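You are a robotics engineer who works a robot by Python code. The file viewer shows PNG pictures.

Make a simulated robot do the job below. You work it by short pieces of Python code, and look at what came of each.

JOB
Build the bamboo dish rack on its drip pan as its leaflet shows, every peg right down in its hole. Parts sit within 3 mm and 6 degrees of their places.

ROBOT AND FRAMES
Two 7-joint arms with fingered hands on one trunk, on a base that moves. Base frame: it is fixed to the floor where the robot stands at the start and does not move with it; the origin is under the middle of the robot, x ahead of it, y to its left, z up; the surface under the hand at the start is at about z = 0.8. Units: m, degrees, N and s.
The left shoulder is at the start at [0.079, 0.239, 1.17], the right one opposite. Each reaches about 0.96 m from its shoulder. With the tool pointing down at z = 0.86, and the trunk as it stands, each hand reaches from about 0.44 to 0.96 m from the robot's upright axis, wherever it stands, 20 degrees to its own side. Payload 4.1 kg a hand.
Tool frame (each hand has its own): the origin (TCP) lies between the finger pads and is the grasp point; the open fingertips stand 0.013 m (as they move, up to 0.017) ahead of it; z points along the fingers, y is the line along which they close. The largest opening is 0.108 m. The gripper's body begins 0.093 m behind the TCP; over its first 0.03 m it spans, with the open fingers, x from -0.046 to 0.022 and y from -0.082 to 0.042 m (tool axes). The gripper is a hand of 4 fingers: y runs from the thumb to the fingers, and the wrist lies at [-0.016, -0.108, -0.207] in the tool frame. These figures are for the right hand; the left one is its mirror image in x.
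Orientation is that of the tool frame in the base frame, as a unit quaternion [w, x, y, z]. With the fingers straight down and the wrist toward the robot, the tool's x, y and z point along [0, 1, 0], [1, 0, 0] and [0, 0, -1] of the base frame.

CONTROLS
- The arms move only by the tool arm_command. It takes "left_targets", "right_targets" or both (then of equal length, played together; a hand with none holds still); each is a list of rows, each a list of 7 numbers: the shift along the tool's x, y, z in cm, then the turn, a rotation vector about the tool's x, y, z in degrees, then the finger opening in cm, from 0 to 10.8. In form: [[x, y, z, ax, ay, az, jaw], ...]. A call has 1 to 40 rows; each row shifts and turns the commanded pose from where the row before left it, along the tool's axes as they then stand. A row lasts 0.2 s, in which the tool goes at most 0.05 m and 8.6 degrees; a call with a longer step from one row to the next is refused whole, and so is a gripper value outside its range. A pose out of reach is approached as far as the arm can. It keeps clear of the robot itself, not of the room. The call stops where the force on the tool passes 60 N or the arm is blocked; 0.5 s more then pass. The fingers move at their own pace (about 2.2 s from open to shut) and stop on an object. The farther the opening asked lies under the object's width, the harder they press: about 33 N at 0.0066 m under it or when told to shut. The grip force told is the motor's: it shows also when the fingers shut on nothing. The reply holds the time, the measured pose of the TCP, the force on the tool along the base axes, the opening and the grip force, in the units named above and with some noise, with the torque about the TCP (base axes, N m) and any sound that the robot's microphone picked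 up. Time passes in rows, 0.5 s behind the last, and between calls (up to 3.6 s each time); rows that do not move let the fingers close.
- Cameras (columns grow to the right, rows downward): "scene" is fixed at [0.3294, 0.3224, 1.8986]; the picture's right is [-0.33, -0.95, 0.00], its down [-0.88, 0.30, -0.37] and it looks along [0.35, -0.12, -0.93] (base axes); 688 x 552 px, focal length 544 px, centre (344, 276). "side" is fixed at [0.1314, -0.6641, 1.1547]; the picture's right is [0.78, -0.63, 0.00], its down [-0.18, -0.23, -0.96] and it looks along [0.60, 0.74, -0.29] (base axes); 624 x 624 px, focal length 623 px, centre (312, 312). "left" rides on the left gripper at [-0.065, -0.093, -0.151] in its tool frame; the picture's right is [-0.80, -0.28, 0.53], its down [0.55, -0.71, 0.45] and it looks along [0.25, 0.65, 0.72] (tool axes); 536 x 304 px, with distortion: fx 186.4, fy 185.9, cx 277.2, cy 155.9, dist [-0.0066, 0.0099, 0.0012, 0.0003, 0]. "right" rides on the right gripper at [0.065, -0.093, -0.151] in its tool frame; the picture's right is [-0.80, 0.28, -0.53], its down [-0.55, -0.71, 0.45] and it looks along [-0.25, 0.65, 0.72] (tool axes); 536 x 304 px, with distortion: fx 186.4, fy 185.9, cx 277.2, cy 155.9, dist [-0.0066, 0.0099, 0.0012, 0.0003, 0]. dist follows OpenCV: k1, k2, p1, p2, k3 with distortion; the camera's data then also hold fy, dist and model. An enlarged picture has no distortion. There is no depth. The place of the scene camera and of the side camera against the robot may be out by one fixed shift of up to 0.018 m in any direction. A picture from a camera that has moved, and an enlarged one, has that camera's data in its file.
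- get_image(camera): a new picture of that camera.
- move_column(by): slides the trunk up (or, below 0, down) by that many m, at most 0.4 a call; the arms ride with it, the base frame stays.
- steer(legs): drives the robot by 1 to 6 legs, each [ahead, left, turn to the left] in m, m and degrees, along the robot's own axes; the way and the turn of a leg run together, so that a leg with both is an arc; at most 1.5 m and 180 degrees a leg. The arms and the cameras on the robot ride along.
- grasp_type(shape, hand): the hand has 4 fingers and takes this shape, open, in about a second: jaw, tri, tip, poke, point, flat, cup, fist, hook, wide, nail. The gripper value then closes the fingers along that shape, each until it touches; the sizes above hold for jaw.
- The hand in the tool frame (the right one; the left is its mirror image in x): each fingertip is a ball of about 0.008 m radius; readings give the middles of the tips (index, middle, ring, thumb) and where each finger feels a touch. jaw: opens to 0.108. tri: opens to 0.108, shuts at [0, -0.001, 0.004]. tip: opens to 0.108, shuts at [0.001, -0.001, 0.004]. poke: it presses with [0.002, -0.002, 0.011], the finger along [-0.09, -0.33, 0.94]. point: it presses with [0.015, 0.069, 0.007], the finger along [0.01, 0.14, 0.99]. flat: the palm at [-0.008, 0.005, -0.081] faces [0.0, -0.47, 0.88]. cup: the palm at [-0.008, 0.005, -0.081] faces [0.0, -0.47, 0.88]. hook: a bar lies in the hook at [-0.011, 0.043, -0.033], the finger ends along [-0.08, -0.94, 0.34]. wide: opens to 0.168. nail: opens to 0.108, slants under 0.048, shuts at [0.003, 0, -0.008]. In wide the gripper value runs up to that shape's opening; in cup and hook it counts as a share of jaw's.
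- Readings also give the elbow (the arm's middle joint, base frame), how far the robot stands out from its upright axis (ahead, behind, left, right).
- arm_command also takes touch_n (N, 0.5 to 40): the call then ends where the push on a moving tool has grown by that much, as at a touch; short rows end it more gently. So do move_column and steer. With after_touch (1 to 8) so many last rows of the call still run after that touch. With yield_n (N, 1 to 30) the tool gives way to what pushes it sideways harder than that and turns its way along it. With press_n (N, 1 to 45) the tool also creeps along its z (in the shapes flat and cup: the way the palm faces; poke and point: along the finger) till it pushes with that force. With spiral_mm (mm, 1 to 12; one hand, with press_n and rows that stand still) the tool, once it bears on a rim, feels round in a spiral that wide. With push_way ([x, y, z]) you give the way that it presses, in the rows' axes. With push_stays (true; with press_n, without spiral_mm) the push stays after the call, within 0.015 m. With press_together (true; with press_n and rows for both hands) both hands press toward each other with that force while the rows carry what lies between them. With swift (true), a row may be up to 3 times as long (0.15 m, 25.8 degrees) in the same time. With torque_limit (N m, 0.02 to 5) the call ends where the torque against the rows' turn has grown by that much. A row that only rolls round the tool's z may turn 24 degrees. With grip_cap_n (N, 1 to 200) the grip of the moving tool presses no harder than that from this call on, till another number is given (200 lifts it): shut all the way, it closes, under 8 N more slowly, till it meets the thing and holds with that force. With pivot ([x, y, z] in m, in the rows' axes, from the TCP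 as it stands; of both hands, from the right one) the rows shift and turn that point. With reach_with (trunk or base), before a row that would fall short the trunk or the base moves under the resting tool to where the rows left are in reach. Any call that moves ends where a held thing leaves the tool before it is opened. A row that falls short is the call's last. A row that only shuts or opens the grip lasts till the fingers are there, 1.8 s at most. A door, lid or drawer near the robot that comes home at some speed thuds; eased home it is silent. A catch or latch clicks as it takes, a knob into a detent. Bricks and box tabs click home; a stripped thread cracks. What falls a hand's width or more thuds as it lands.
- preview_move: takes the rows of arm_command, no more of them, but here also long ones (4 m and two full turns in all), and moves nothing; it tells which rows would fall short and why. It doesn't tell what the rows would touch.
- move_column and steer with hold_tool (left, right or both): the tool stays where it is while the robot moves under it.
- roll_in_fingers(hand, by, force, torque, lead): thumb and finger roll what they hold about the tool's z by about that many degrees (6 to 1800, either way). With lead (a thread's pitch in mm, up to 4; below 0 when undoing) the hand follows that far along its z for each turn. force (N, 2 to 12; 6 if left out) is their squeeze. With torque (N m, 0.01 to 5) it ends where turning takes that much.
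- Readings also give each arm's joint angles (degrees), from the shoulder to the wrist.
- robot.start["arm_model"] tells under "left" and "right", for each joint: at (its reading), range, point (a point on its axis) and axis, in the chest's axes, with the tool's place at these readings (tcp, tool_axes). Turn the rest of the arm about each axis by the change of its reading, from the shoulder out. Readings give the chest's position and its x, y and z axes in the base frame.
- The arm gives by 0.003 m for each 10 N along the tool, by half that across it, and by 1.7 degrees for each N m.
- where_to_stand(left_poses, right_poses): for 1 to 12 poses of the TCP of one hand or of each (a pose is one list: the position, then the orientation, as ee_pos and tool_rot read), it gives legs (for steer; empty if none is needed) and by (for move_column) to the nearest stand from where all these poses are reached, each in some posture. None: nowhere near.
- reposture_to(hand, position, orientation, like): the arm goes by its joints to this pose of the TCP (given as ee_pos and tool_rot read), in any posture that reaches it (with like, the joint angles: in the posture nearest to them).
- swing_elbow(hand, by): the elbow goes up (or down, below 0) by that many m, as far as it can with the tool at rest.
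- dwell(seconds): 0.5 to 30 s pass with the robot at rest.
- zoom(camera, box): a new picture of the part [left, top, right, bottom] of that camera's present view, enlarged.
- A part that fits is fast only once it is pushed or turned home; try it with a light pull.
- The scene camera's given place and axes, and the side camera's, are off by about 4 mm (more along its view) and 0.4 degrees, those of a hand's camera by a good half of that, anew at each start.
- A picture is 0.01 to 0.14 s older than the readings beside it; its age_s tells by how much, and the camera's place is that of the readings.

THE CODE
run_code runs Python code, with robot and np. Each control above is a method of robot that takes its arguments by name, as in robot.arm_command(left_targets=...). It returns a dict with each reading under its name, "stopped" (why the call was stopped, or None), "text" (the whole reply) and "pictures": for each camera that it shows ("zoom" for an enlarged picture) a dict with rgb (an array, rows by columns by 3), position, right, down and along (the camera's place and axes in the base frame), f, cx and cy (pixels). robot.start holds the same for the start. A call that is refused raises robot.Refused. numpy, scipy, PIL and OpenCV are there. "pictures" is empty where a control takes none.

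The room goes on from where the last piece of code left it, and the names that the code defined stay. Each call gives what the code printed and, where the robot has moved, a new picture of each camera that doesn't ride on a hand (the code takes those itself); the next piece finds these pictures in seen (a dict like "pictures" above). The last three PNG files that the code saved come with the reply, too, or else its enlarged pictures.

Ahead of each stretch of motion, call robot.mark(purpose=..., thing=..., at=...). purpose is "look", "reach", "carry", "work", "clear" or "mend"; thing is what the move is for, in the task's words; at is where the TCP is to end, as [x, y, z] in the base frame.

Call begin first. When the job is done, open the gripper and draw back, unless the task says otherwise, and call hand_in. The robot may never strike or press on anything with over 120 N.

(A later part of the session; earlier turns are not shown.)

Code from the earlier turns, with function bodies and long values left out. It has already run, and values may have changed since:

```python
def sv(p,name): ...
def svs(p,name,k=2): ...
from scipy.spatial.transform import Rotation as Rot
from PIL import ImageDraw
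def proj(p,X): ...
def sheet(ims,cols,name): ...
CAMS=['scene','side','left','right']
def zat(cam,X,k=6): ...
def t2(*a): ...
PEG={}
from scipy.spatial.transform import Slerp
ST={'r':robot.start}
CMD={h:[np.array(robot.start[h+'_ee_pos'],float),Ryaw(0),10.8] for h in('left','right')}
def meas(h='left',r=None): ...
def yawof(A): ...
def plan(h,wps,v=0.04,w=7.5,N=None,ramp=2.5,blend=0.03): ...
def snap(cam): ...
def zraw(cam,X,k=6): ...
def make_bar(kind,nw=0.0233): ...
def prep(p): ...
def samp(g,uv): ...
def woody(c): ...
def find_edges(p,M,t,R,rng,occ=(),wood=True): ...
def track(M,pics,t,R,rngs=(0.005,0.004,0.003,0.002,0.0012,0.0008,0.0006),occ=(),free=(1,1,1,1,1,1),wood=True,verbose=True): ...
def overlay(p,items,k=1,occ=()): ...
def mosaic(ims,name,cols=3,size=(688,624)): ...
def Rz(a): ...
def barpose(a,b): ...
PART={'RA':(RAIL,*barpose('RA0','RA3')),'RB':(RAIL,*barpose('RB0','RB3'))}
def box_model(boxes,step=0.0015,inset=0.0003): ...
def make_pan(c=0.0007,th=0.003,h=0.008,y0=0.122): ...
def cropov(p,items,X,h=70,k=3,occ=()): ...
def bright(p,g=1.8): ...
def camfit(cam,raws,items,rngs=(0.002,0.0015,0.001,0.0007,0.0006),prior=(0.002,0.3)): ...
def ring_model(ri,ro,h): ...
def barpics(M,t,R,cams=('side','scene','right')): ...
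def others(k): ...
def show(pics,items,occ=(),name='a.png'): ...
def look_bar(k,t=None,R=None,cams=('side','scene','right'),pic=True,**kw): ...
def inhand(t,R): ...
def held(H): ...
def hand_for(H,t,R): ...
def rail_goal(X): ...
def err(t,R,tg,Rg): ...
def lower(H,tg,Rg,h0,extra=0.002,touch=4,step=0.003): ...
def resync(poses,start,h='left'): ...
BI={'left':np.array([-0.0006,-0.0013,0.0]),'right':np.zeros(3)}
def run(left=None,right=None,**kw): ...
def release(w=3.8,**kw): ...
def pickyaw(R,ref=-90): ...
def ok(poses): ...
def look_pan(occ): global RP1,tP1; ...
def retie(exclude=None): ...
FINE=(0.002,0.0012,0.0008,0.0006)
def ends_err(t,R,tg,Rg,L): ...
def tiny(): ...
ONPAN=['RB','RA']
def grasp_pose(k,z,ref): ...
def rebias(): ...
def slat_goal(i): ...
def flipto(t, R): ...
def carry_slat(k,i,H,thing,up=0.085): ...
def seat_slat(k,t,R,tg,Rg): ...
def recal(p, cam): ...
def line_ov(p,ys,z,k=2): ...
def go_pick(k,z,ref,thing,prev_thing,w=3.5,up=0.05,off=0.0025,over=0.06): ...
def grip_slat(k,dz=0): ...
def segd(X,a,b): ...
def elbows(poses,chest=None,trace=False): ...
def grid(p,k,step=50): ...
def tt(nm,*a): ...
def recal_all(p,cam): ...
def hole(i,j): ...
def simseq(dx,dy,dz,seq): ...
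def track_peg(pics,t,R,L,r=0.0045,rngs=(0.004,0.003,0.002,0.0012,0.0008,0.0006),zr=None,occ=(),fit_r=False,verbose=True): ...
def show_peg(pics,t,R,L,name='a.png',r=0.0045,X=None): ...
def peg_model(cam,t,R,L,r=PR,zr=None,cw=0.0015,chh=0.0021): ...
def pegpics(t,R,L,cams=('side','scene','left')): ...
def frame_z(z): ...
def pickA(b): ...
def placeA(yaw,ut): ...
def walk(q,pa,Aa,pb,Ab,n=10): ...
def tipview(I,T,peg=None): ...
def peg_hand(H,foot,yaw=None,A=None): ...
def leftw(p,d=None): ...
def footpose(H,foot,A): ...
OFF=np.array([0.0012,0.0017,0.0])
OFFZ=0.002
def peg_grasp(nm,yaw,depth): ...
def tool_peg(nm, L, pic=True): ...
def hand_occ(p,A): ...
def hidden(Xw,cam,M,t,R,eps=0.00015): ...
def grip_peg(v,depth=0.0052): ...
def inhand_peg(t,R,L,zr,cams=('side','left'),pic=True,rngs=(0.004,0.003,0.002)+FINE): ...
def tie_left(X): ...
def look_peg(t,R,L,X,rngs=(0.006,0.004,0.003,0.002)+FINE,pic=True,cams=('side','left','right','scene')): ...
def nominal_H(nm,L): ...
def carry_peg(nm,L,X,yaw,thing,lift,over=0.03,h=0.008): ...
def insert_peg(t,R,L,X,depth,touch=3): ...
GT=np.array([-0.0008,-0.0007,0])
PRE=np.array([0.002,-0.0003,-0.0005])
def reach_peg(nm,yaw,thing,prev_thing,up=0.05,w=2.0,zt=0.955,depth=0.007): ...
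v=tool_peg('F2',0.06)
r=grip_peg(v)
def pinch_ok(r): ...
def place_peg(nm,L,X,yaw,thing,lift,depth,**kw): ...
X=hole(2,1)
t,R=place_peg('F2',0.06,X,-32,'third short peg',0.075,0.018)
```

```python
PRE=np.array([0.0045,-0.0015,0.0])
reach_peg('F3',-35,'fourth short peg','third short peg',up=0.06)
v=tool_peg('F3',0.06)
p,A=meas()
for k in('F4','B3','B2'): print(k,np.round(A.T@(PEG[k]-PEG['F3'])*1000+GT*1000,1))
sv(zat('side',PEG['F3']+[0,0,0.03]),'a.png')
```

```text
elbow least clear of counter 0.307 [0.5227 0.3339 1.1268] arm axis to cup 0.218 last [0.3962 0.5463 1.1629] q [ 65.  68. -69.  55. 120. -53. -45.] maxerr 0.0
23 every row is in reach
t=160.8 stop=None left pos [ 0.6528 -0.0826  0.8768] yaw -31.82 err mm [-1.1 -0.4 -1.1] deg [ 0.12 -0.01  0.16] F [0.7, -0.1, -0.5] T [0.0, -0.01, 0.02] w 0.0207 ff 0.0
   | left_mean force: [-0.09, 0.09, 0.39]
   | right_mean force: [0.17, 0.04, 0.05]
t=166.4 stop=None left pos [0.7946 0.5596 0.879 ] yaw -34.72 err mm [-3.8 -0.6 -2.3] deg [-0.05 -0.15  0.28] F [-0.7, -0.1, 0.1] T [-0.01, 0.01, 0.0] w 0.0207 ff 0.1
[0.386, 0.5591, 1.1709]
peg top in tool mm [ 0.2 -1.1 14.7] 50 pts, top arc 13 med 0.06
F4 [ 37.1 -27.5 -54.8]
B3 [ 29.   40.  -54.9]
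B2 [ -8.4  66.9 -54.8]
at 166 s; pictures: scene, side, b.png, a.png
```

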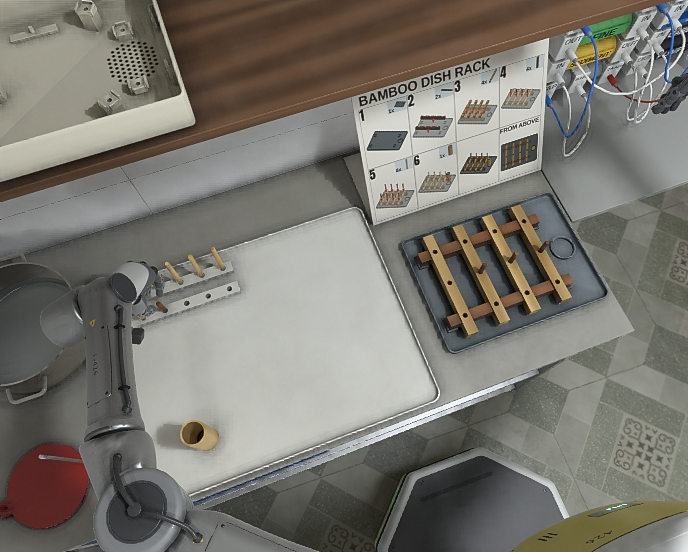

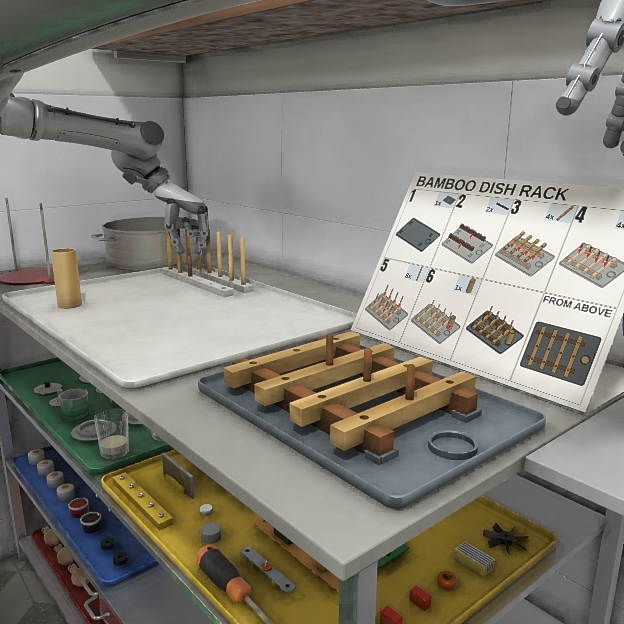

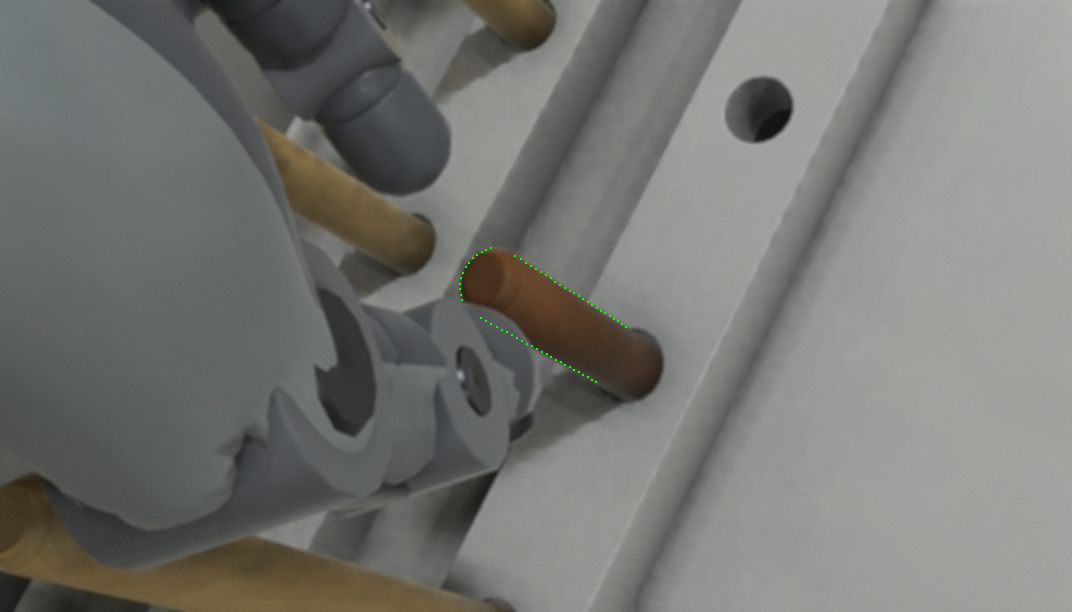

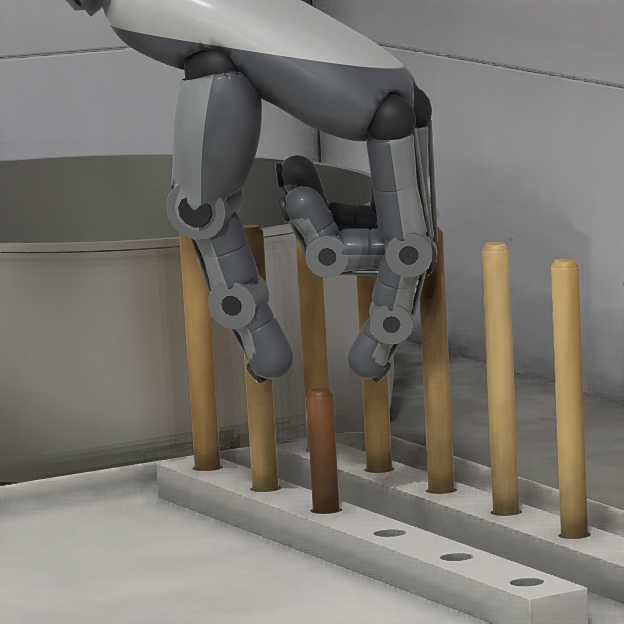

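```python
r=grip_peg(v); assert pinch_ok(r)
X=hole(3,1); t,R=place_peg('F3',0.06,X,-32,'fourth short peg',0.075,0.018)
```

```text
t=168.7 stop=None left pos [0.7947 0.5606 0.8594] yaw -34.72 err mm [-3.9 -0.6 -2. ] deg [-0.05 -0.15  0.28] F [-0.1, -1.1, 0.0] T [-0.01, 0.0, 0.01] w 0.0046 ff 6.7
   | left_touch: [[-0.0008, 0.0029, 0.0041], -, -, [-0.0009, -0.0066, 0.0033]]
[[-0.0011, 0.0084, 0.0055], [0.0085, -0.0037, -0.0562], [0.0268, -0.008, -0.0652], [-0.0005, -0.0128, 0.0029]]
[[-0.0008, 0.0029, 0.0041], None, None, [-0.0009, -0.0066, 0.0033]]
elbow least clear of counter 0.318 [0.5071 0.392  1.138 ] arm axis to cup 0.210 last [0.5071 0.392  1.138 ] q [ 75.  40. -83. 118.  42. -65.  72.] maxerr 0.0
21 every row is in reach
t=174.0 stop=None left pos [ 0.652  -0.0153  0.9051] yaw -31.59 err mm [-2.8 -1.3 -1.1] deg [-0.36 -0.07  0.41] F [-0.2, -0.1, 0.3] T [0.0, -0.02, -0.01] w 0.0041 ff 7.3
   | left_touch: [[-0.0007, 0.0028, 0.0042], -, -, [-0.0011, -0.0072, 0.0032]]
[0.5119, 0.3926, 1.1581] [[-0.0011, 0.0084, 0.0055], [0.0095, -0.0032, -0.0629], [0.0271, -0.0048, -0.0692], [-0.0005, -0.0128, 0.0029]]
camfit left [0.4049 1.2471 0.5836] [-0.0231 -0.0063 -0.1127] med 0.08210060326552117 758
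camfit right [-0.7516 -0.8117  1.4336] [ 0.0138 -0.0453 -0.0632] med 0.052900889636036216 2893
peg foot [ 0.6498 -0.013   0.8525] top [ 0.6517 -0.0148  0.9124] lean deg [ 1.77 -1.73] r 4.85 [(84, 0.05), (75, 0.03)]
peg foot [ 0.6498 -0.013   0.8525] top [ 0.6517 -0.0148  0.9124] lean deg [ 1.77 -1.64] r 4.85 [(83, 0.05), (75, 0.03), (81, 0.1), (0, None)]
foot err mm [-0.12 -0.23  9.34]
t=176.8 stop=stopped in row 9 (left hand): the force on the tool changed by as much as was asked; the commanded pose now lies on the row's line, as far along as the tool got left pos [ 0.6519 -0.0118  0.8767] yaw -31.57 err mm [-1.3  0.4  0.2] deg [-0.21  0.06  0.41] F [-0.2, -0.3, 1.0] T [0.03, -0.02, 0.03] w 0.0042 ff 6.8
   | left_touch: [[-0.0008, 0.0027, 0.0046], -, -, [-0.0008, -0.0066, 0.0033]]
[[-0.0011, 0.0084, 0.0055], [0.0095, -0.0032, -0.0629], [0.0271, -0.0048, -0.0692], [-0.0005, -0.0128, 0.0029]]
camfit left [-0.2346  1.2827  0.4061] [ 0.0351 -0.1711  0.0899] med 0.06708118765429534 664
camfit right [-0.7602 -0.8461  1.4871] [ 0.0078 -0.0403 -0.0562] med 0.05321546215800282 2889
peg foot [ 0.6499 -0.0123  0.8251] top [ 0.65   -0.012   0.8851] lean deg [0.15 0.28] r 4.85 [(47, 0.03), (39, 0.02)]
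peg foot [ 0.6502 -0.0123  0.8251] top [ 0.65   -0.012   0.8851] lean deg [-0.14  0.27] r 4.85 [(47, 0.06), (39, 0.05), (46, 0.06), (0, None)]
foot err mm [ -0.07   0.47 -18.02]
at 177 s; pictures: scene, side, a.png
```

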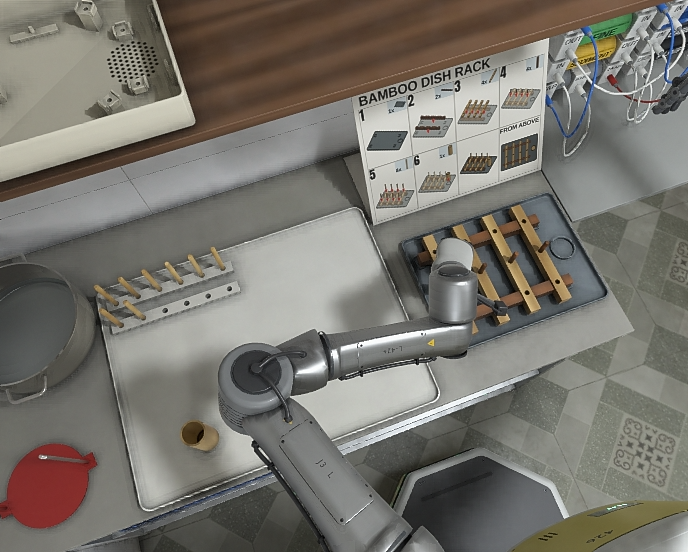

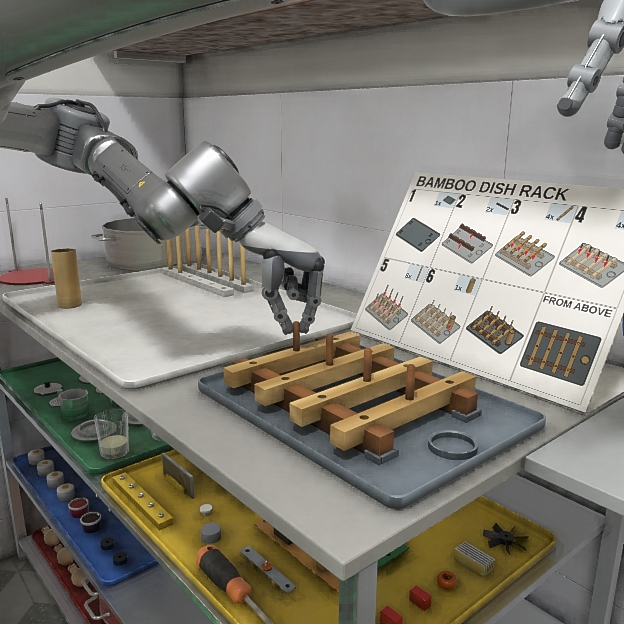

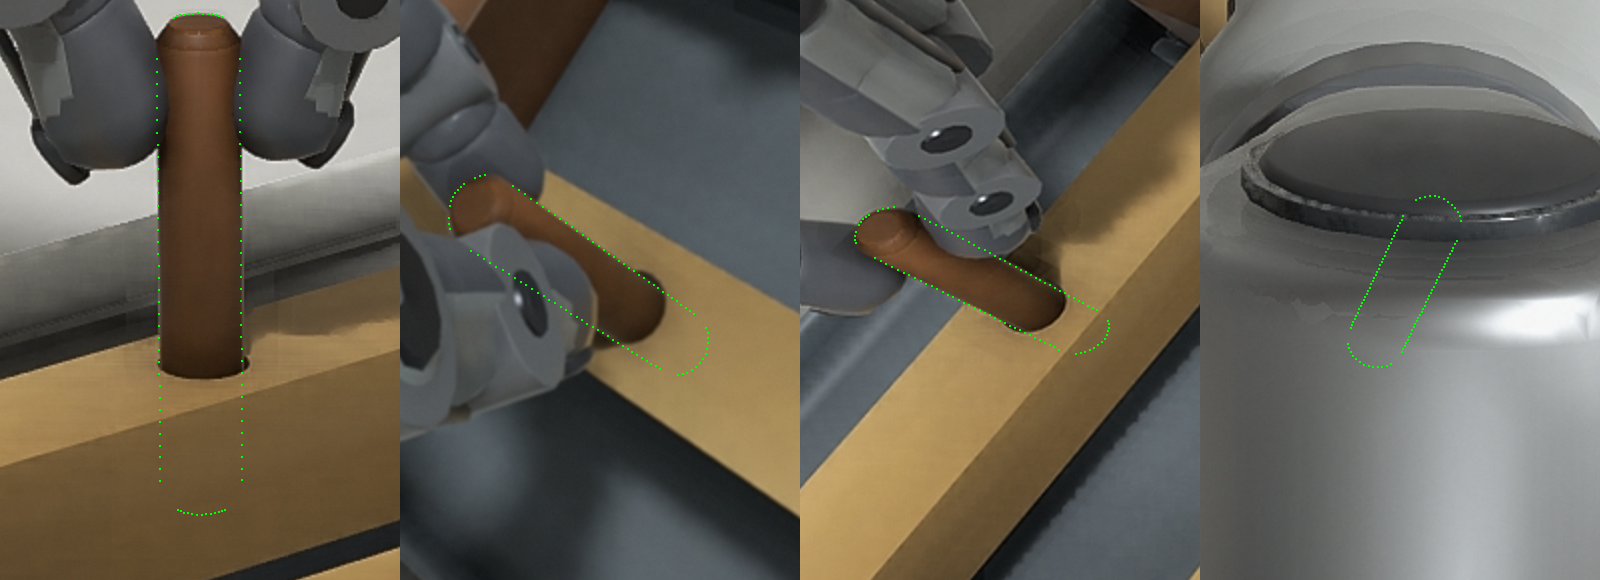

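```python
PRE=np.array([0.0045,-0.001,0.0015])
reach_peg('B0',-22,'first long peg','fourth short peg',up=0.075,zt=0.975)
for k in ONPAN: look_bar(k,cams=('side','scene'),rngs=FINE,pic=False)
for i in range(4):
    for j,k in((0,'RA'),(2,'RB')):
        hr=PART[k][1]+PART[k][2]@np.array([[-0.105,-0.035,0.035,0.105][i],0,0.022]); print(i,j,np.round((hole(i,j)-hr)*1000,2),end='; ')
    print()
v=tool_peg('B0',0.115)
```

```text
elbow least clear of counter 0.316 [0.503  0.3975 1.1361] arm axis to cup 0.262 last [0.4213 0.5235 1.2023] q [ 76.  66. -81.  75.  95. -42.   3.] maxerr 0.0
18 every row is in reach
t=178.5 stop=None left pos [ 0.6497 -0.0137  0.8759] yaw -31.57 err mm [-3.5 -1.5 -2.3] deg [-0.21  0.06  0.41] F [0.5, -0.4, -0.4] T [-0.02, -0.02, 0.01] w 0.0193 ff 0.0
   | left_mean force: [-0.01, -0.36, 0.16]
   | right_mean force: [-0.04, -0.16, -0.1]
t=183.3 stop=None left pos [0.8476 0.4251 0.9351] yaw -21.76 err mm [-4.1  0.8 -2. ] deg [-0.54 -0.23  0.24] F [0.3, -0.1, -1.3] T [0.02, 0.02, 0.02] w 0.0208 ff 0.0
[0.4136, 0.5346, 1.2101]
fit [ 0.7271 -0.1164  0.8068] rpy [-0.45 -0.05 91.11] [(131, 0.1), (93, 0.12), (177, 0.09), (175, 0.16)]
fit [ 0.577  -0.1197  0.8068] rpy [-0.19 -0.04 91.1 ] [(156, 0.08), (131, 0.07), (158, 0.09), (142, 0.14)]
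fit [ 0.6541 -0.2228  0.821 ] rpy [0.09 0.01 1.41] [(193, 0.05), (173, 0.03), (221, 0.02), (199, 0.02)]
fit [ 0.6528 -0.1527  0.8211] rpy [0.1  0.01 1.24] [(194, 0.06), (162, 0.04), (217, 0.03), (195, 0.02)]
fit [ 0.6516 -0.0827  0.8211] rpy [0.11 0.   1.27] [(198, 0.06), (161, 0.05), (220, 0.03), (194, 0.03)]
fit [ 0.6499 -0.0127  0.8212] rpy [ 0.06 -0.    1.25] [(199, 0.06), (166, 0.04), (222, 0.03), (195, 0.02)]
0 0 [ 0.21 -0.   14.29]; 0 2 [ 0.14  0.37 14.28]; 
1 0 [ 0.28  0.39 14.29]; 1 2 [ 0.23  0.31 14.29]; 
2 0 [ 0.37  0.3  14.27]; 2 2 [ 0.32  0.31 14.27]; 
3 0 [ 0.08  0.32 14.24]; 3 2 [ 0.04  0.28 14.24]; 
peg top in tool mm [-2.5 -0.1 16.5] 56 pts, top arc 13 med 0.08
at 183 s; pictures: scene, side, b.png
```

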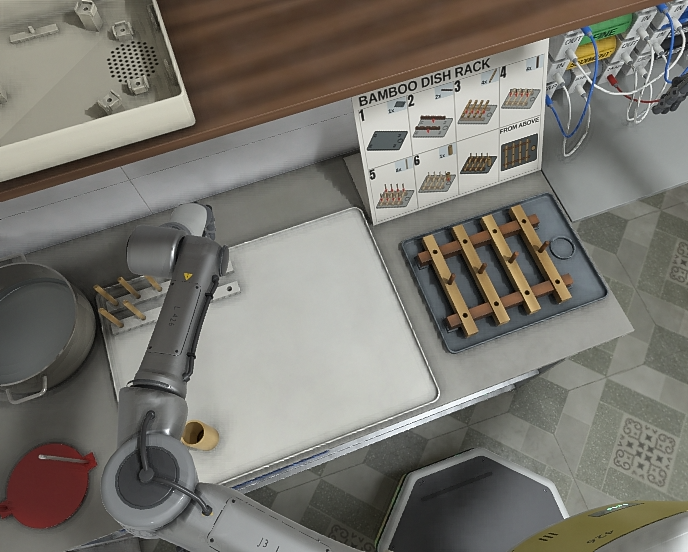

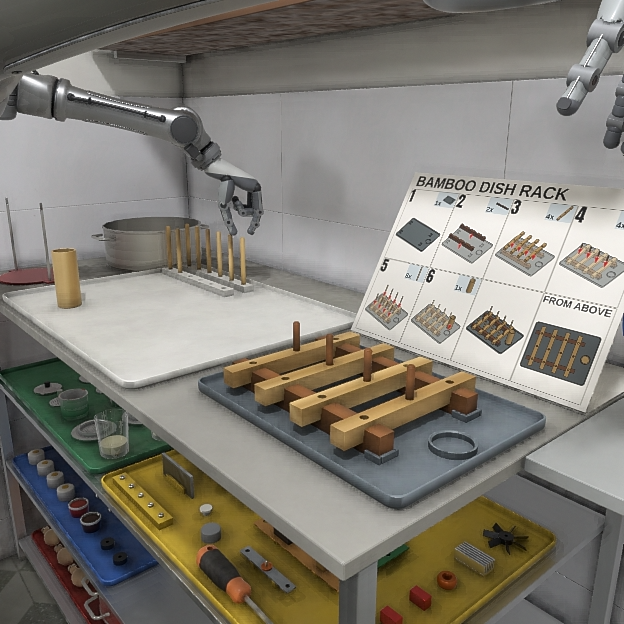

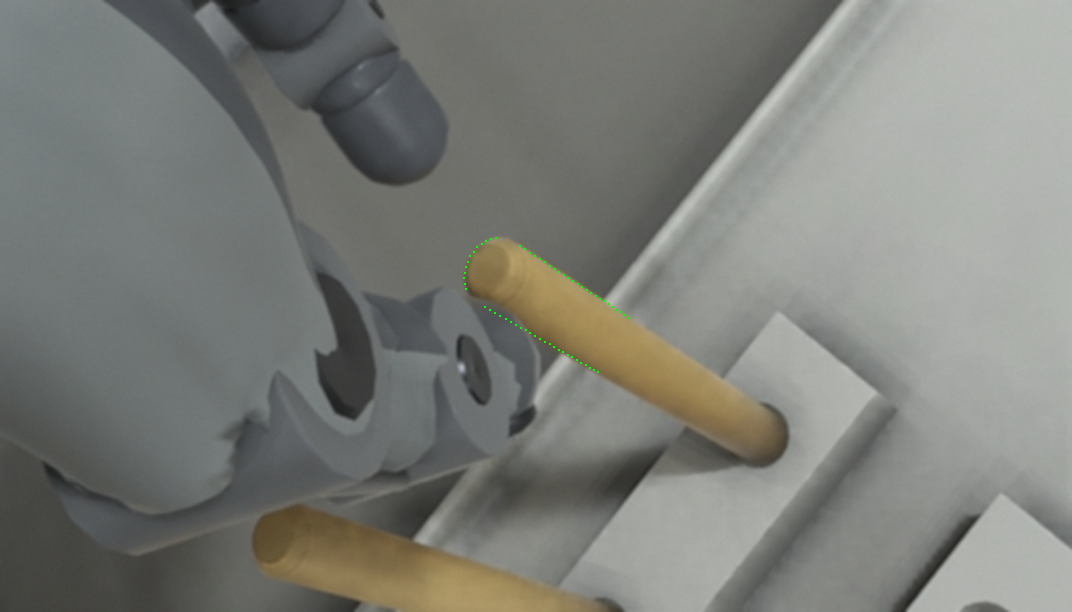

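```python
r=grip_peg(v,depth=0.006); assert pinch_ok(r)
X=hole(0,2); t,R=carry_peg('B0',0.115,X,-28,'first long peg',lift=0.07)
```

```text
t=185.9 stop=None left pos [0.8485 0.4223 0.9126] yaw -21.76 err mm [-3.1 -0.2 -2. ] deg [-0.54 -0.23  0.24] F [0.3, 0.1, -0.2] T [-0.02, -0.03, 0.01] w 0.0093 ff 6.8
   | left_touch: [[-0.0002, 0.0063, 0.0027], -, -, [0.0001, -0.0041, 0.0034]]
[[-0.0012, 0.0111, 0.003], [0.0092, -0.0042, -0.0574], [0.0269, -0.0075, -0.0657], [-0.0011, -0.0101, 0.0032]]
[[-0.0002, 0.0063, 0.0027], None, None, [0.0001, -0.0041, 0.0034]]
elbow least clear of counter 0.379 [0.424  0.5238 1.1986] arm axis to cup 0.259 last [0.528  0.1655 1.2001] q [ 94.  10. -86.  77.  60. -60.  70.] maxerr 0.0
22 every row is in reach
t=191.5 stop=None left pos [ 0.7302 -0.2223  0.9586] yaw -27.90 err mm [-0.4 -1.  -1.4] deg [-0.35 -0.08  0.1 ] F [-1.1, -0.5, 0.1] T [0.0, 0.0, 0.01] w 0.0069 ff 2.8
   | left_touch: [[0.0009, 0.0056, 0.0044], -, -, [0.0011, -0.004, 0.0035]]
[0.5284, 0.1694, 1.2076] [[-0.0012, 0.0111, 0.003], [0.0093, -0.0048, -0.059], [0.0271, -0.006, -0.0674], [-0.0006, -0.0113, 0.0032]]
camfit left [-2.368   0.9819  1.5311] [-0.0174  0.2429 -0.1279] med 0.09095457755983295 557
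camfit right [-0.8298 -1.027   1.4165] [-0.003  -0.0306 -0.0753] med 0.06779903302134437 2240
peg foot [ 0.7281 -0.2162  0.8531] top [ 0.7335 -0.2187  0.9679] lean deg [ 2.67 -1.29] r 4.85 [(153, 0.04), (128, 0.17)]
peg foot [ 0.7278 -0.2165  0.8533] top [ 0.7329 -0.219   0.9681] lean deg [ 2.57 -1.21] r 4.85 [(156, 0.05), (131, 0.22), (136, 0.12), (140, 0.07)]
foot err mm [-0.95  4.84 10.09]
at 192 s; pictures: scene, side, a.png
```

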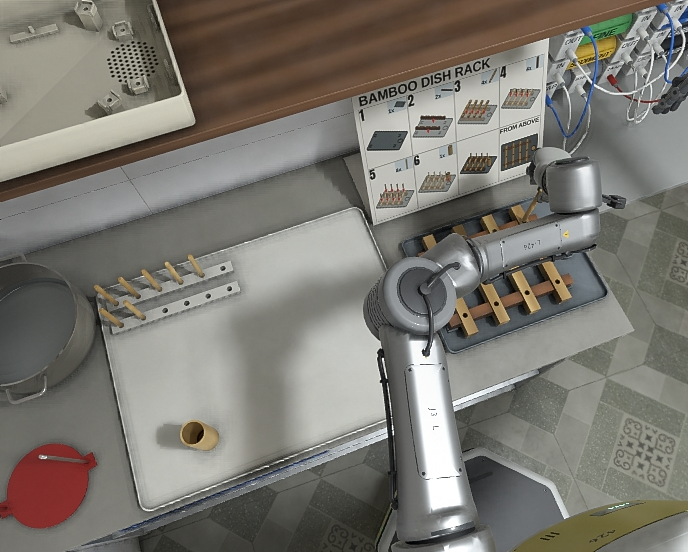

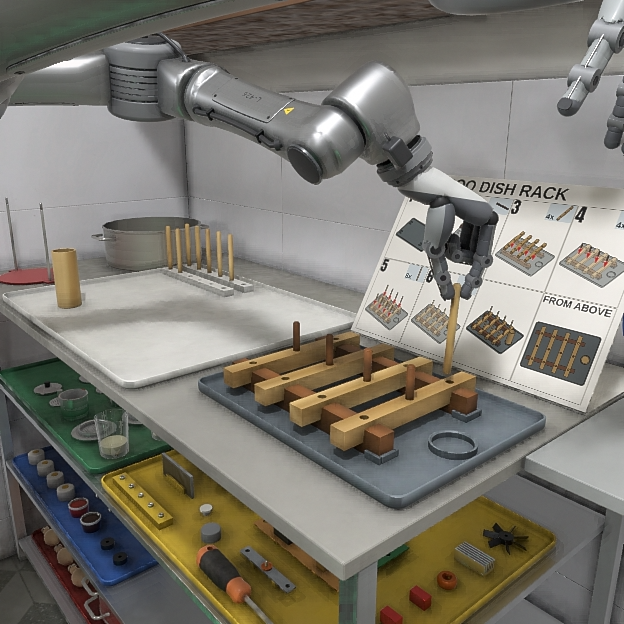

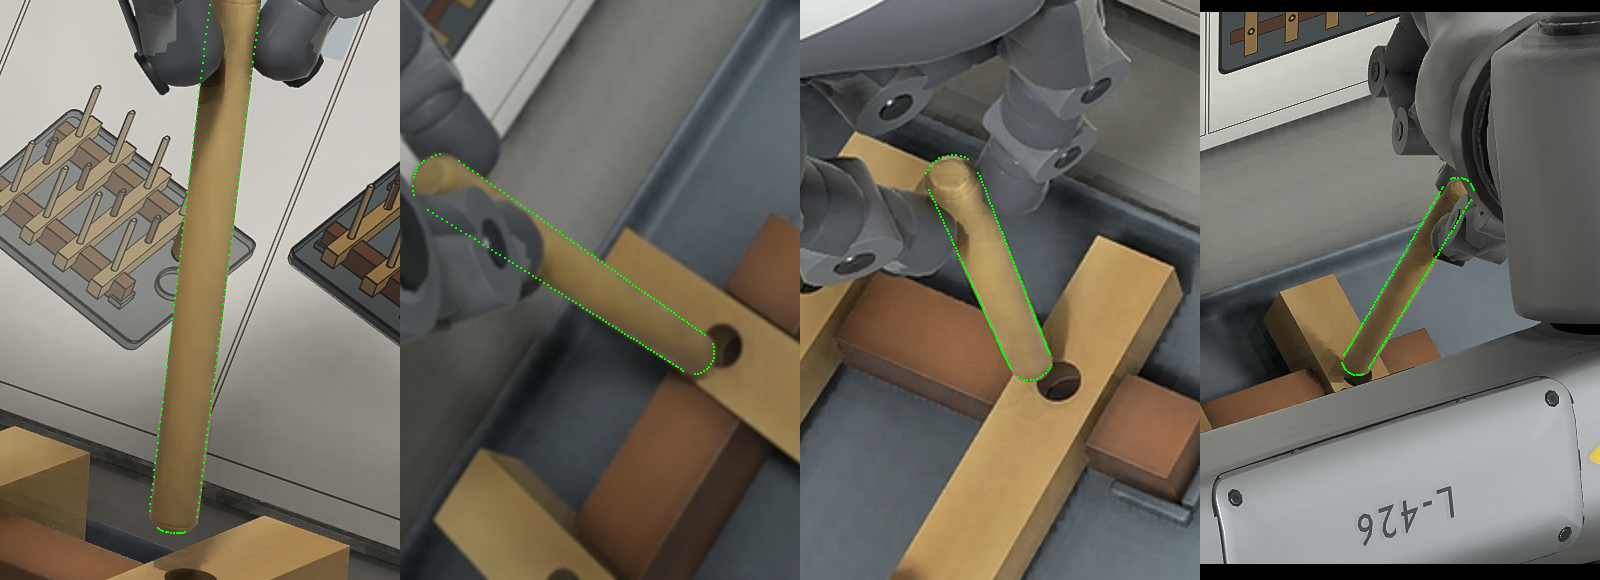

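```python
t=np.array([0.7278,-0.2165,0.8533]); ax=np.array([np.radians(2.57),np.radians(-1.21),1]); R=frame_z(ax)
def look_peg(t,R,L,X,rngs=(0.008,0.006,0.004,0.003,0.002)+FINE,pic=True,cams=('side','left','right','scene')):
    p,A=meas(); occ=hand_occ(p+OFF+[0,0,OFFZ],A); tie_left(X)
    if 'right' in cams: retie()
    pics=[zat(c,t+R[:,2]*(L*0.5),{'left':4 if L<0.1 else 3,'right':6 if L<0.1 else 5,'side':6 if L<0.1 else 5}.get(c,6)) for c in cams]
    zr=(0 if t[2]>X[2] else X[2]-t[2]+0.003,L)
    t,R=track_peg(pics[:2],t,R,L,zr=zr,rngs=rngs,occ=occ)
    if len(pics)>2: t,R=track_peg(pics,t,R,L,zr=zr,rngs=(0.001,0.0008,0.0006),occ=occ)
    if pic: show_peg(pics,t,R,L)
    print('foot err mm',np.round((t-X)*1000,2)); return t,R
def insert_peg(t,R,L,X,depth,touch=3):
    H=inhand(t,R); A0=CMD['left'][1]; _,Ah=peg_hand(H,X,A=A0); h=t[2]-X[2]
    mid=Slerp([0,1],Rot.from_matrix([A0,Ah]))(0.6).as_matrix()
    ps=[footpose(H,X+(t-X)*[0.4,0.4,0.8],mid),footpose(H,X+[0,0,max(0.5*h,0.004)],Ah)]
    zs=[0.003,0.0005]+list(np.linspace(-0.0025,-depth-0.0025,int(np.ceil(depth/0.0045))+1))
    r=run(ps+[footpose(H,X+[0,0,z],Ah) for z in zs],touch_n=touch); print(r['left_fingertips'])
    p,A=meas(); t=X-[0,0,depth]; t[2]+=max(0,(p[2]-BI['left'][2])-(X[2]-depth-(Ah@H[0])[2])-0.001)
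    t,R=look_peg(t,np.eye(3),L,X,rngs=(0.004,0.003,0.002)+FINE); return t,R
t,R=insert_peg(t,R,0.115,X,0.032,touch=2.5)
```

```text
t=193.5 stop=stopped in row 8 (left hand): the held thing left the tool; the commanded pose is now the measured one left pos [ 0.7252 -0.2237  0.9421] yaw -27.84 err mm [-1.9 -0.1 26.8] deg [ 0.03 -0.14  0.17] F [-0.4, -0.8, -0.6] T [0.02, 0.0, 0.0] w 0.0001 ff 3.9
[[-0.0017, 0.0072, 0.0052], [0.0098, -0.0034, -0.0509], [0.0267, -0.0076, -0.0599], [-0.0011, -0.0055, 0.004]]
camfit left [0.0668 2.1107 0.6963] [ 0.0257 -0.0214 -0.1297] med 0.10593759022022714 538
camfit right [-0.9007 -1.1744  1.3624] [-0.0132 -0.0284 -0.0852] med 0.06988482967556149 1914
peg foot [ 0.7255 -0.2218  0.8371] top [ 0.7361 -0.2142  0.9514] lean deg [5.26 3.81] r 4.85 [(20, 0.18), (37, 0.38)]
peg foot [ 0.7251 -0.2218  0.8365] top [ 0.7345 -0.2155  0.9509] lean deg [4.72 3.16] r 4.85 [(23, 0.17), (38, 0.32), (49, 0.51), (17, 0.11)]
foot err mm [-4.   -0.84 -6.52]
at 193 s; pictures: scene, side, a.png
```

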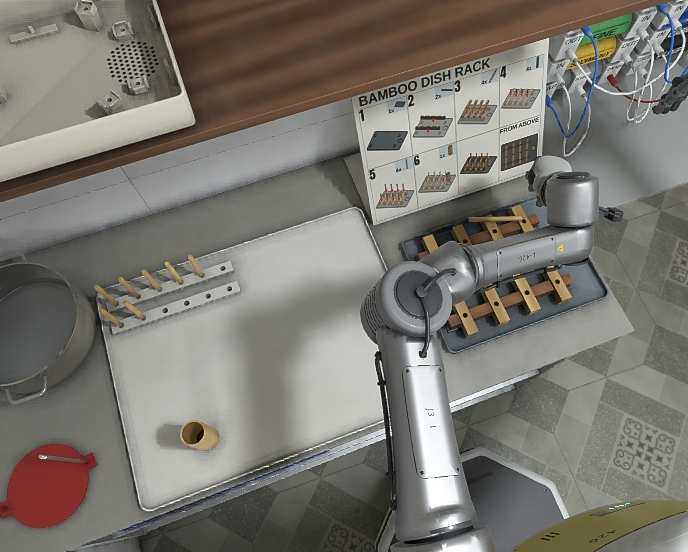

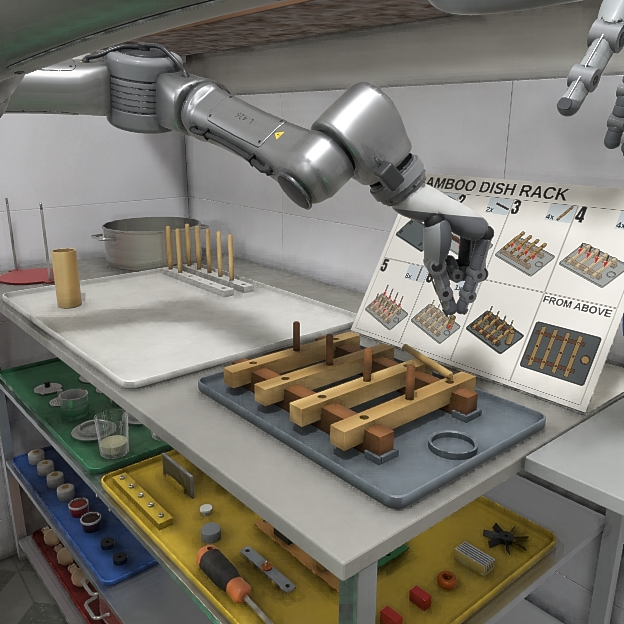

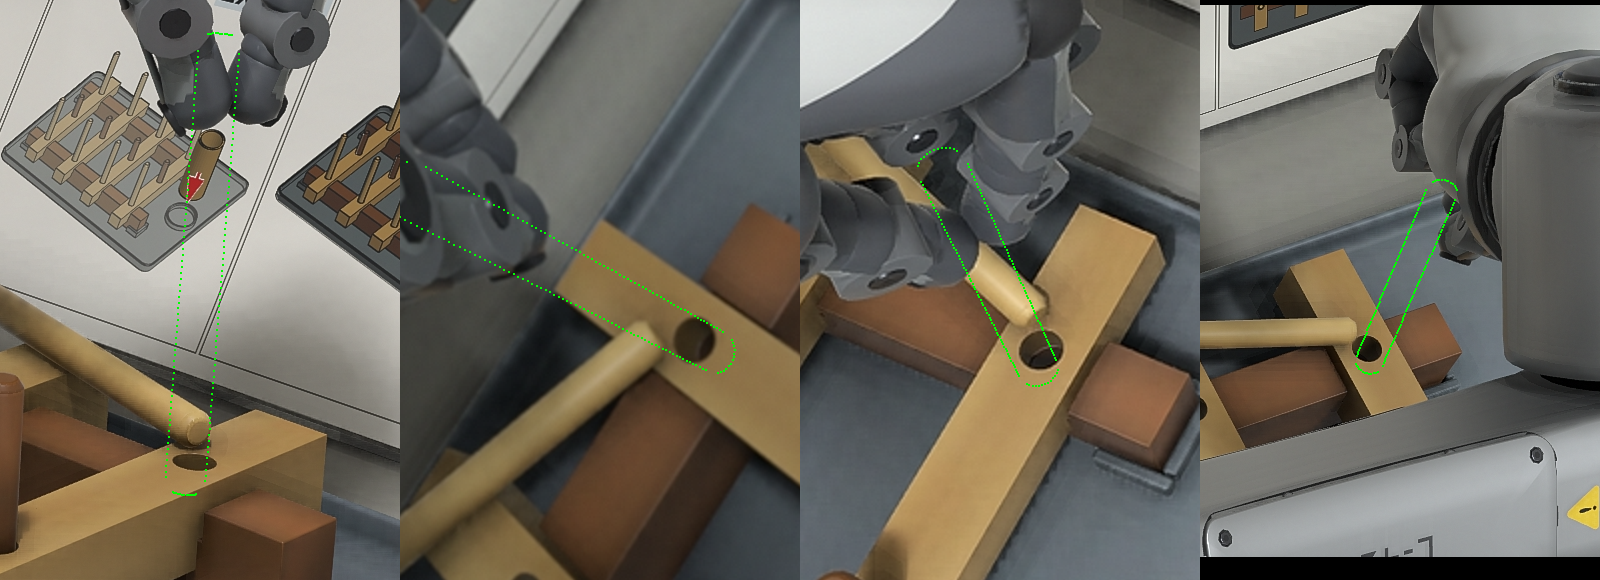

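```python
robot.mark(purpose='mend',thing='first long peg',at=[float(x) for x in meas()[0]])
r=robot.dwell(seconds=0.8); ST['r']=r; print(r['time'],[l for l in r['text'].split('\n') if 'sound' in l])
p,A=meas(); CMD['left']=[p+OFF,A,0]; BI['left']=-OFF.copy()
for c in CAMS: snap(c)
retie(); Xl=np.array([0.75,-0.16,0.845])
LP={c:zat(c,Xl,4) for c in('side','scene','right')}
sv(LP['side'],'a.png'); sv(LP['scene'],'b.png'); svs(LP['right'],'c.png')
```

```text
194.3 []
camfit right [-0.8554 -1.1912  1.3712] [-0.0131 -0.0355 -0.0829] med 0.0681878039005514 1925
at 194 s; pictures: scene, side, a.png, b.png, c.png
```

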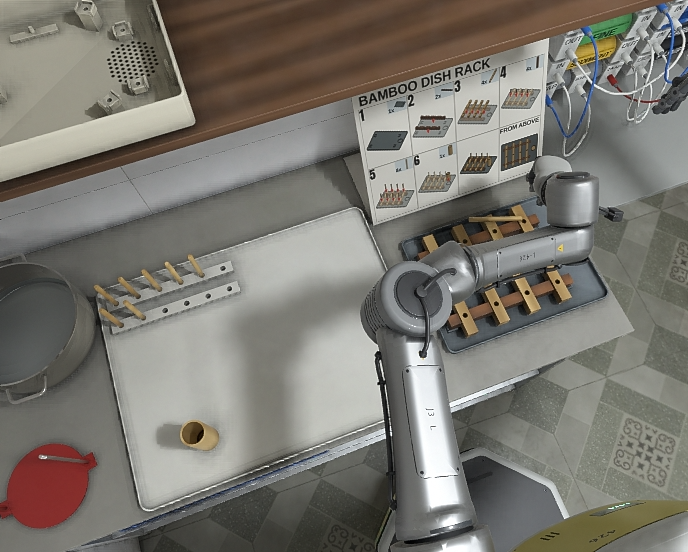

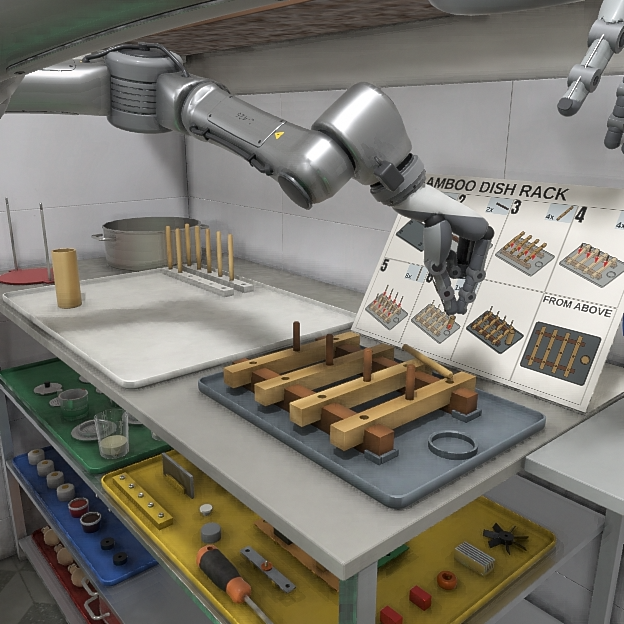

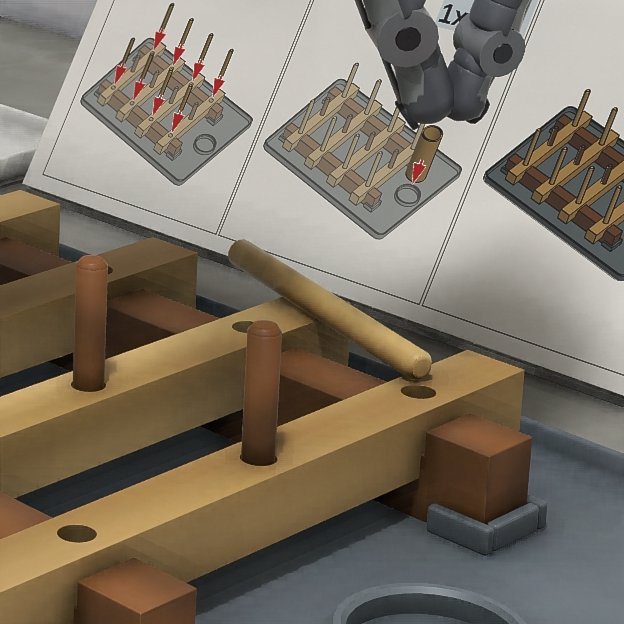

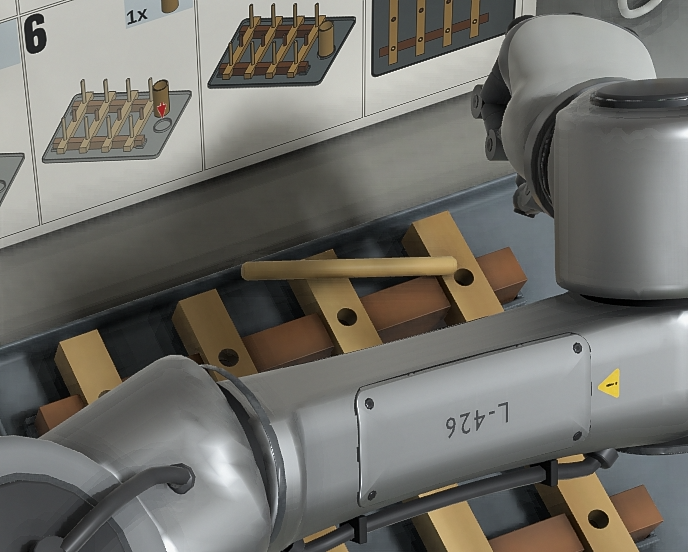

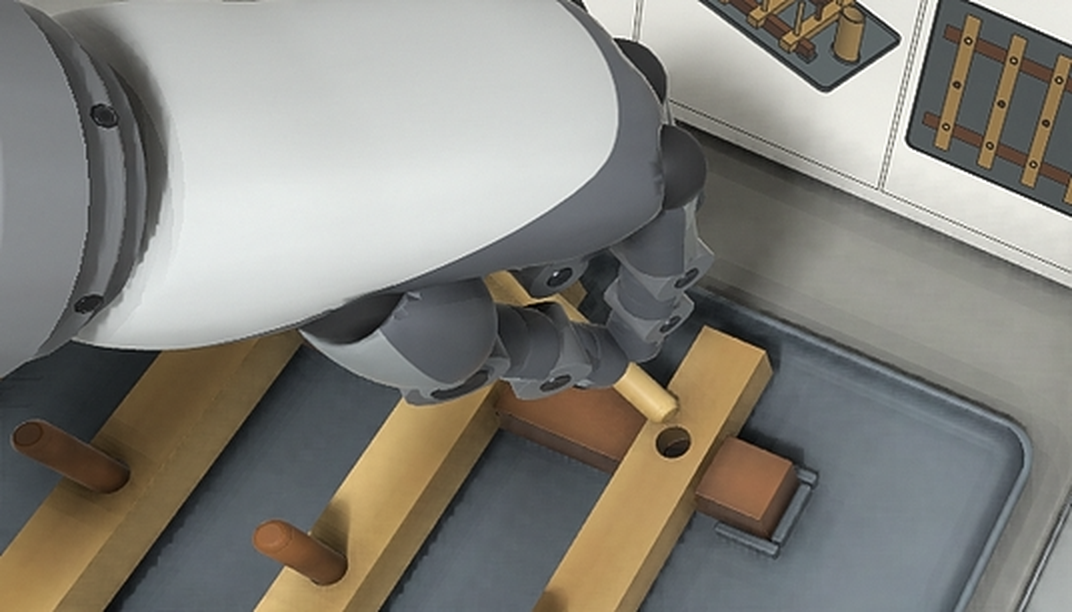

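```python
a,e1=t2((LP['side'],236,248),(LP['scene'],242,270)); b,e2=t2((LP['side'],422,366),(LP['scene'],457,265)); print(a,b,e1,e2,np.linalg.norm(a-b))
R=frame_z(a-b); t=(a+b)/2-R[:,2]*0.0575
pics=[zat(c,(a+b)/2,5) for c in('side','scene')]
t,R=track_peg(pics,t,R,0.115,rngs=(0.0015,0.001,0.0008,0.0006),zr=(0.004,0.111)); LY=(t.copy(),R.copy())
sheet([overlay(p,[(peg_model(p['position'],t,R,0.115,zr=(0.004,0.111)),t,R)]).crop((0,100,688,450)) for p in pics],2,'a.png')
u=-R[:,2].copy(); u[2]=0; u/=np.linalg.norm(u); PINCH=t+R[:,2]*0.104
Ap=pickA(37); ut=Ap.T@u; print(PINCH,yawof(Ap))
ch=np.array(ST['r']['chest position']); q=np.array(ST['r']['left_joint angles'],float)
q1=walk(q,CMD['left'][0],CMD['left'][1],PINCH,Ap)
for yaw in(-30,-45,-60,-75):
    Ab=placeA(yaw,ut); print(yaw,'turn',np.degrees(Rot.from_matrix(Ab@Ap.T).magnitude())); walk(q1,PINCH+[0,0,0.06],Ap,hole(0,2)+[0,0,0.075],Ab,n=16)
```

```text
[ 0.7698 -0.1067  0.8488] [ 0.7346 -0.2175  0.8491] [0.25 0.25] [0.08 0.08] 0.11629419126290443
peg foot [ 0.7349 -0.2171  0.8484] top [ 0.77   -0.1075  0.8476] lean deg [17.47 54.56] r 4.85 [(144, 0.08), (138, 0.14)]
[ 0.7666 -0.118   0.8477] -17.757608235625913
  q [ 69  26 -81  82  52 -28  80] elbow [0.5099 0.32   1.0671] wrist [0.7056 0.0459 1.0032] cam [ 0.69   -0.0525  1.0074] err 0.0 lowest elbow 1.067
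-30 turn 90.65148788836505
  q [ 101  -17 -110   52   55  -81   56] elbow [0.4483 0.0031 1.1689] wrist [ 0.5577 -0.3016  1.0555] cam [ 0.5687 -0.3128  0.957 ] err 0.0 lowest elbow 1.115
-45 turn 93.17931442593988
  q [ 101   -7 -110   70   44  -74   58] elbow [0.4835 0.0516 1.1966] wrist [ 0.5426 -0.2545  1.0555] cam [ 0.5504 -0.2682  0.957 ] err 0.0 lowest elbow 1.114
-60 turn 97.4607105675199
  q [ 100    0 -110   81   31  -65   56] elbow [0.5073 0.0995 1.2057] wrist [ 0.5403 -0.2051  1.0555] cam [ 0.5443 -0.2203  0.957 ] err 0.0 lowest elbow 1.114
-75 turn 103.26510085445835
  q [  96    8 -109   86   19  -54   51] elbow [0.5243 0.1497 1.2002] wrist [ 0.5509 -0.1568  1.0555] cam [ 0.5507 -0.1725  0.957 ] err 0.0 lowest elbow 1.113
at 194 s; pictures: a.png
```

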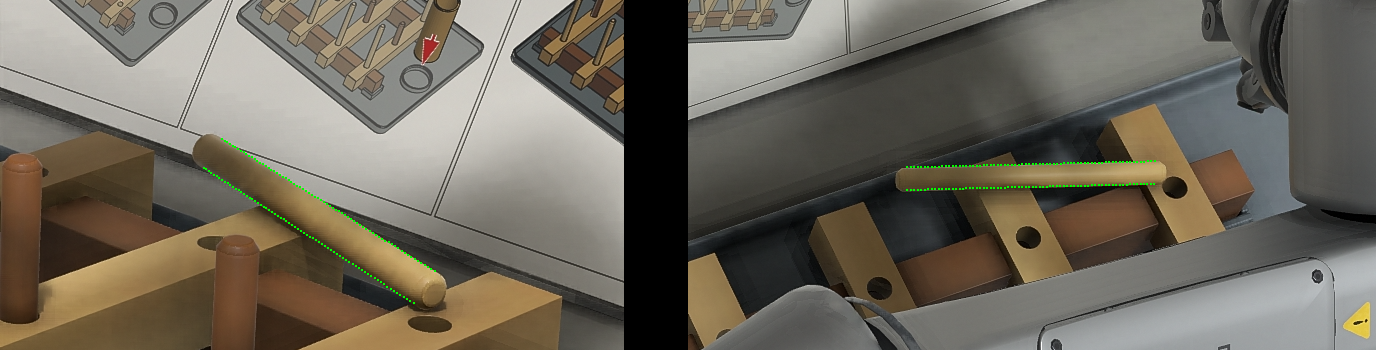

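```python
PINCH[2]=0.848
MIDT=np.array([-0.0013,0.0005,0.0026])   # fingertip middle in the commanded tool frame, as measured last time
gp=PINCH-Ap@MIDT; CMD['left'][2]=2.4
pl_=plan('left',[(gp+[0,0,0.055],Ap,2.4,0.025),(gp+[0,0,0.02],Ap,2.4)],v=0.025,w=6)
elbows(pl_); assert ok(pl_)
robot.mark(purpose='mend',thing='first long peg',at=[float(x) for x in gp])
r=run(pl_); print(r['left_elbow'],r['left_fingertips'],r['left_gripper_width']); retie()
pc,Ac,_=CMD['left']; I=pc+Ac@np.array([-0.0023,0.0192,0.0022]); T=pc+Ac@np.array([-0.0003,-0.018,0.003])
TV={}
def tipview(I,T,peg=None):
    for c,n in(('side','a'),('right','b')):
        p=zat(c,(I+T)/2); k=2 if c=='side' else 4
        im=overlay(p,[] if peg is None else [(peg_model(p['position'],*peg),*peg[:2])],k); d=ImageDraw.Draw(im); o=[]
        for X_,rr in((I,0.007),(T,0.008)):
            uu,vv=proj(p,X_)[0]*k; rr=k*p['f']*rr/((X_-p['position'])@p['along']); d.ellipse([uu-rr,vv-rr,uu+rr,vv+rr],outline=(255,255,0)); o.append((uu,vv,rr))
        uu,vv=proj(p,(I+T)/2)[0]*k; x0,y0=int(uu)-400,int(vv)-350; im.crop((x0,y0,x0+800,y0+650)).save(n+'.png'); TV[c]=(p,k,x0,y0); print(c,[(round(a-x0),round(b-y0),round(r_)) for a,b,r_ in o])
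def tv(s,r): return t2(*[(TV[c][0],(u_+TV[c][2])/TV[c][1],(v_+TV[c][3])/TV[c][1]) for c,(u_,v_) in(('side',s),('right',r))])
tipview(I,T,(*LY,0.115))
```

```text
elbow least clear of counter 0.257 [0.5119 0.3263 1.0773] arm axis to cup 0.268 last [0.5119 0.3263 1.0773] q [ 70.  28. -79.  84.  53. -30.  80.] maxerr 0.0
11 every row is in reach
t=196.9 stop=None left pos [ 0.7656 -0.1165  0.8682] yaw -17.75 err mm [-1.4 -1.1 -1.1] deg [ 0.02 -0.02  0.  ] F [0.2, 0.1, 0.6] T [-0.01, 0.01, 0.0] w 0.0253 ff 0.1
[0.5116, 0.3272, 1.0758] [[-0.0008, 0.019, 0.0042], [0.0094, -0.0032, -0.051], [0.0266, -0.0071, -0.0599], [0.0009, -0.0212, 0.0028]] 0.0253
camfit right [-0.7983 -0.9012  1.4655] [ 0.0091 -0.0351 -0.0609] med 0.06381207543190673 2772
side [(543, 325, 60), (256, 375, 69)]
right [(550, 243, 65), (247, 462, 76)]
at 197 s; pictures: scene, side, a.png, b.png
```

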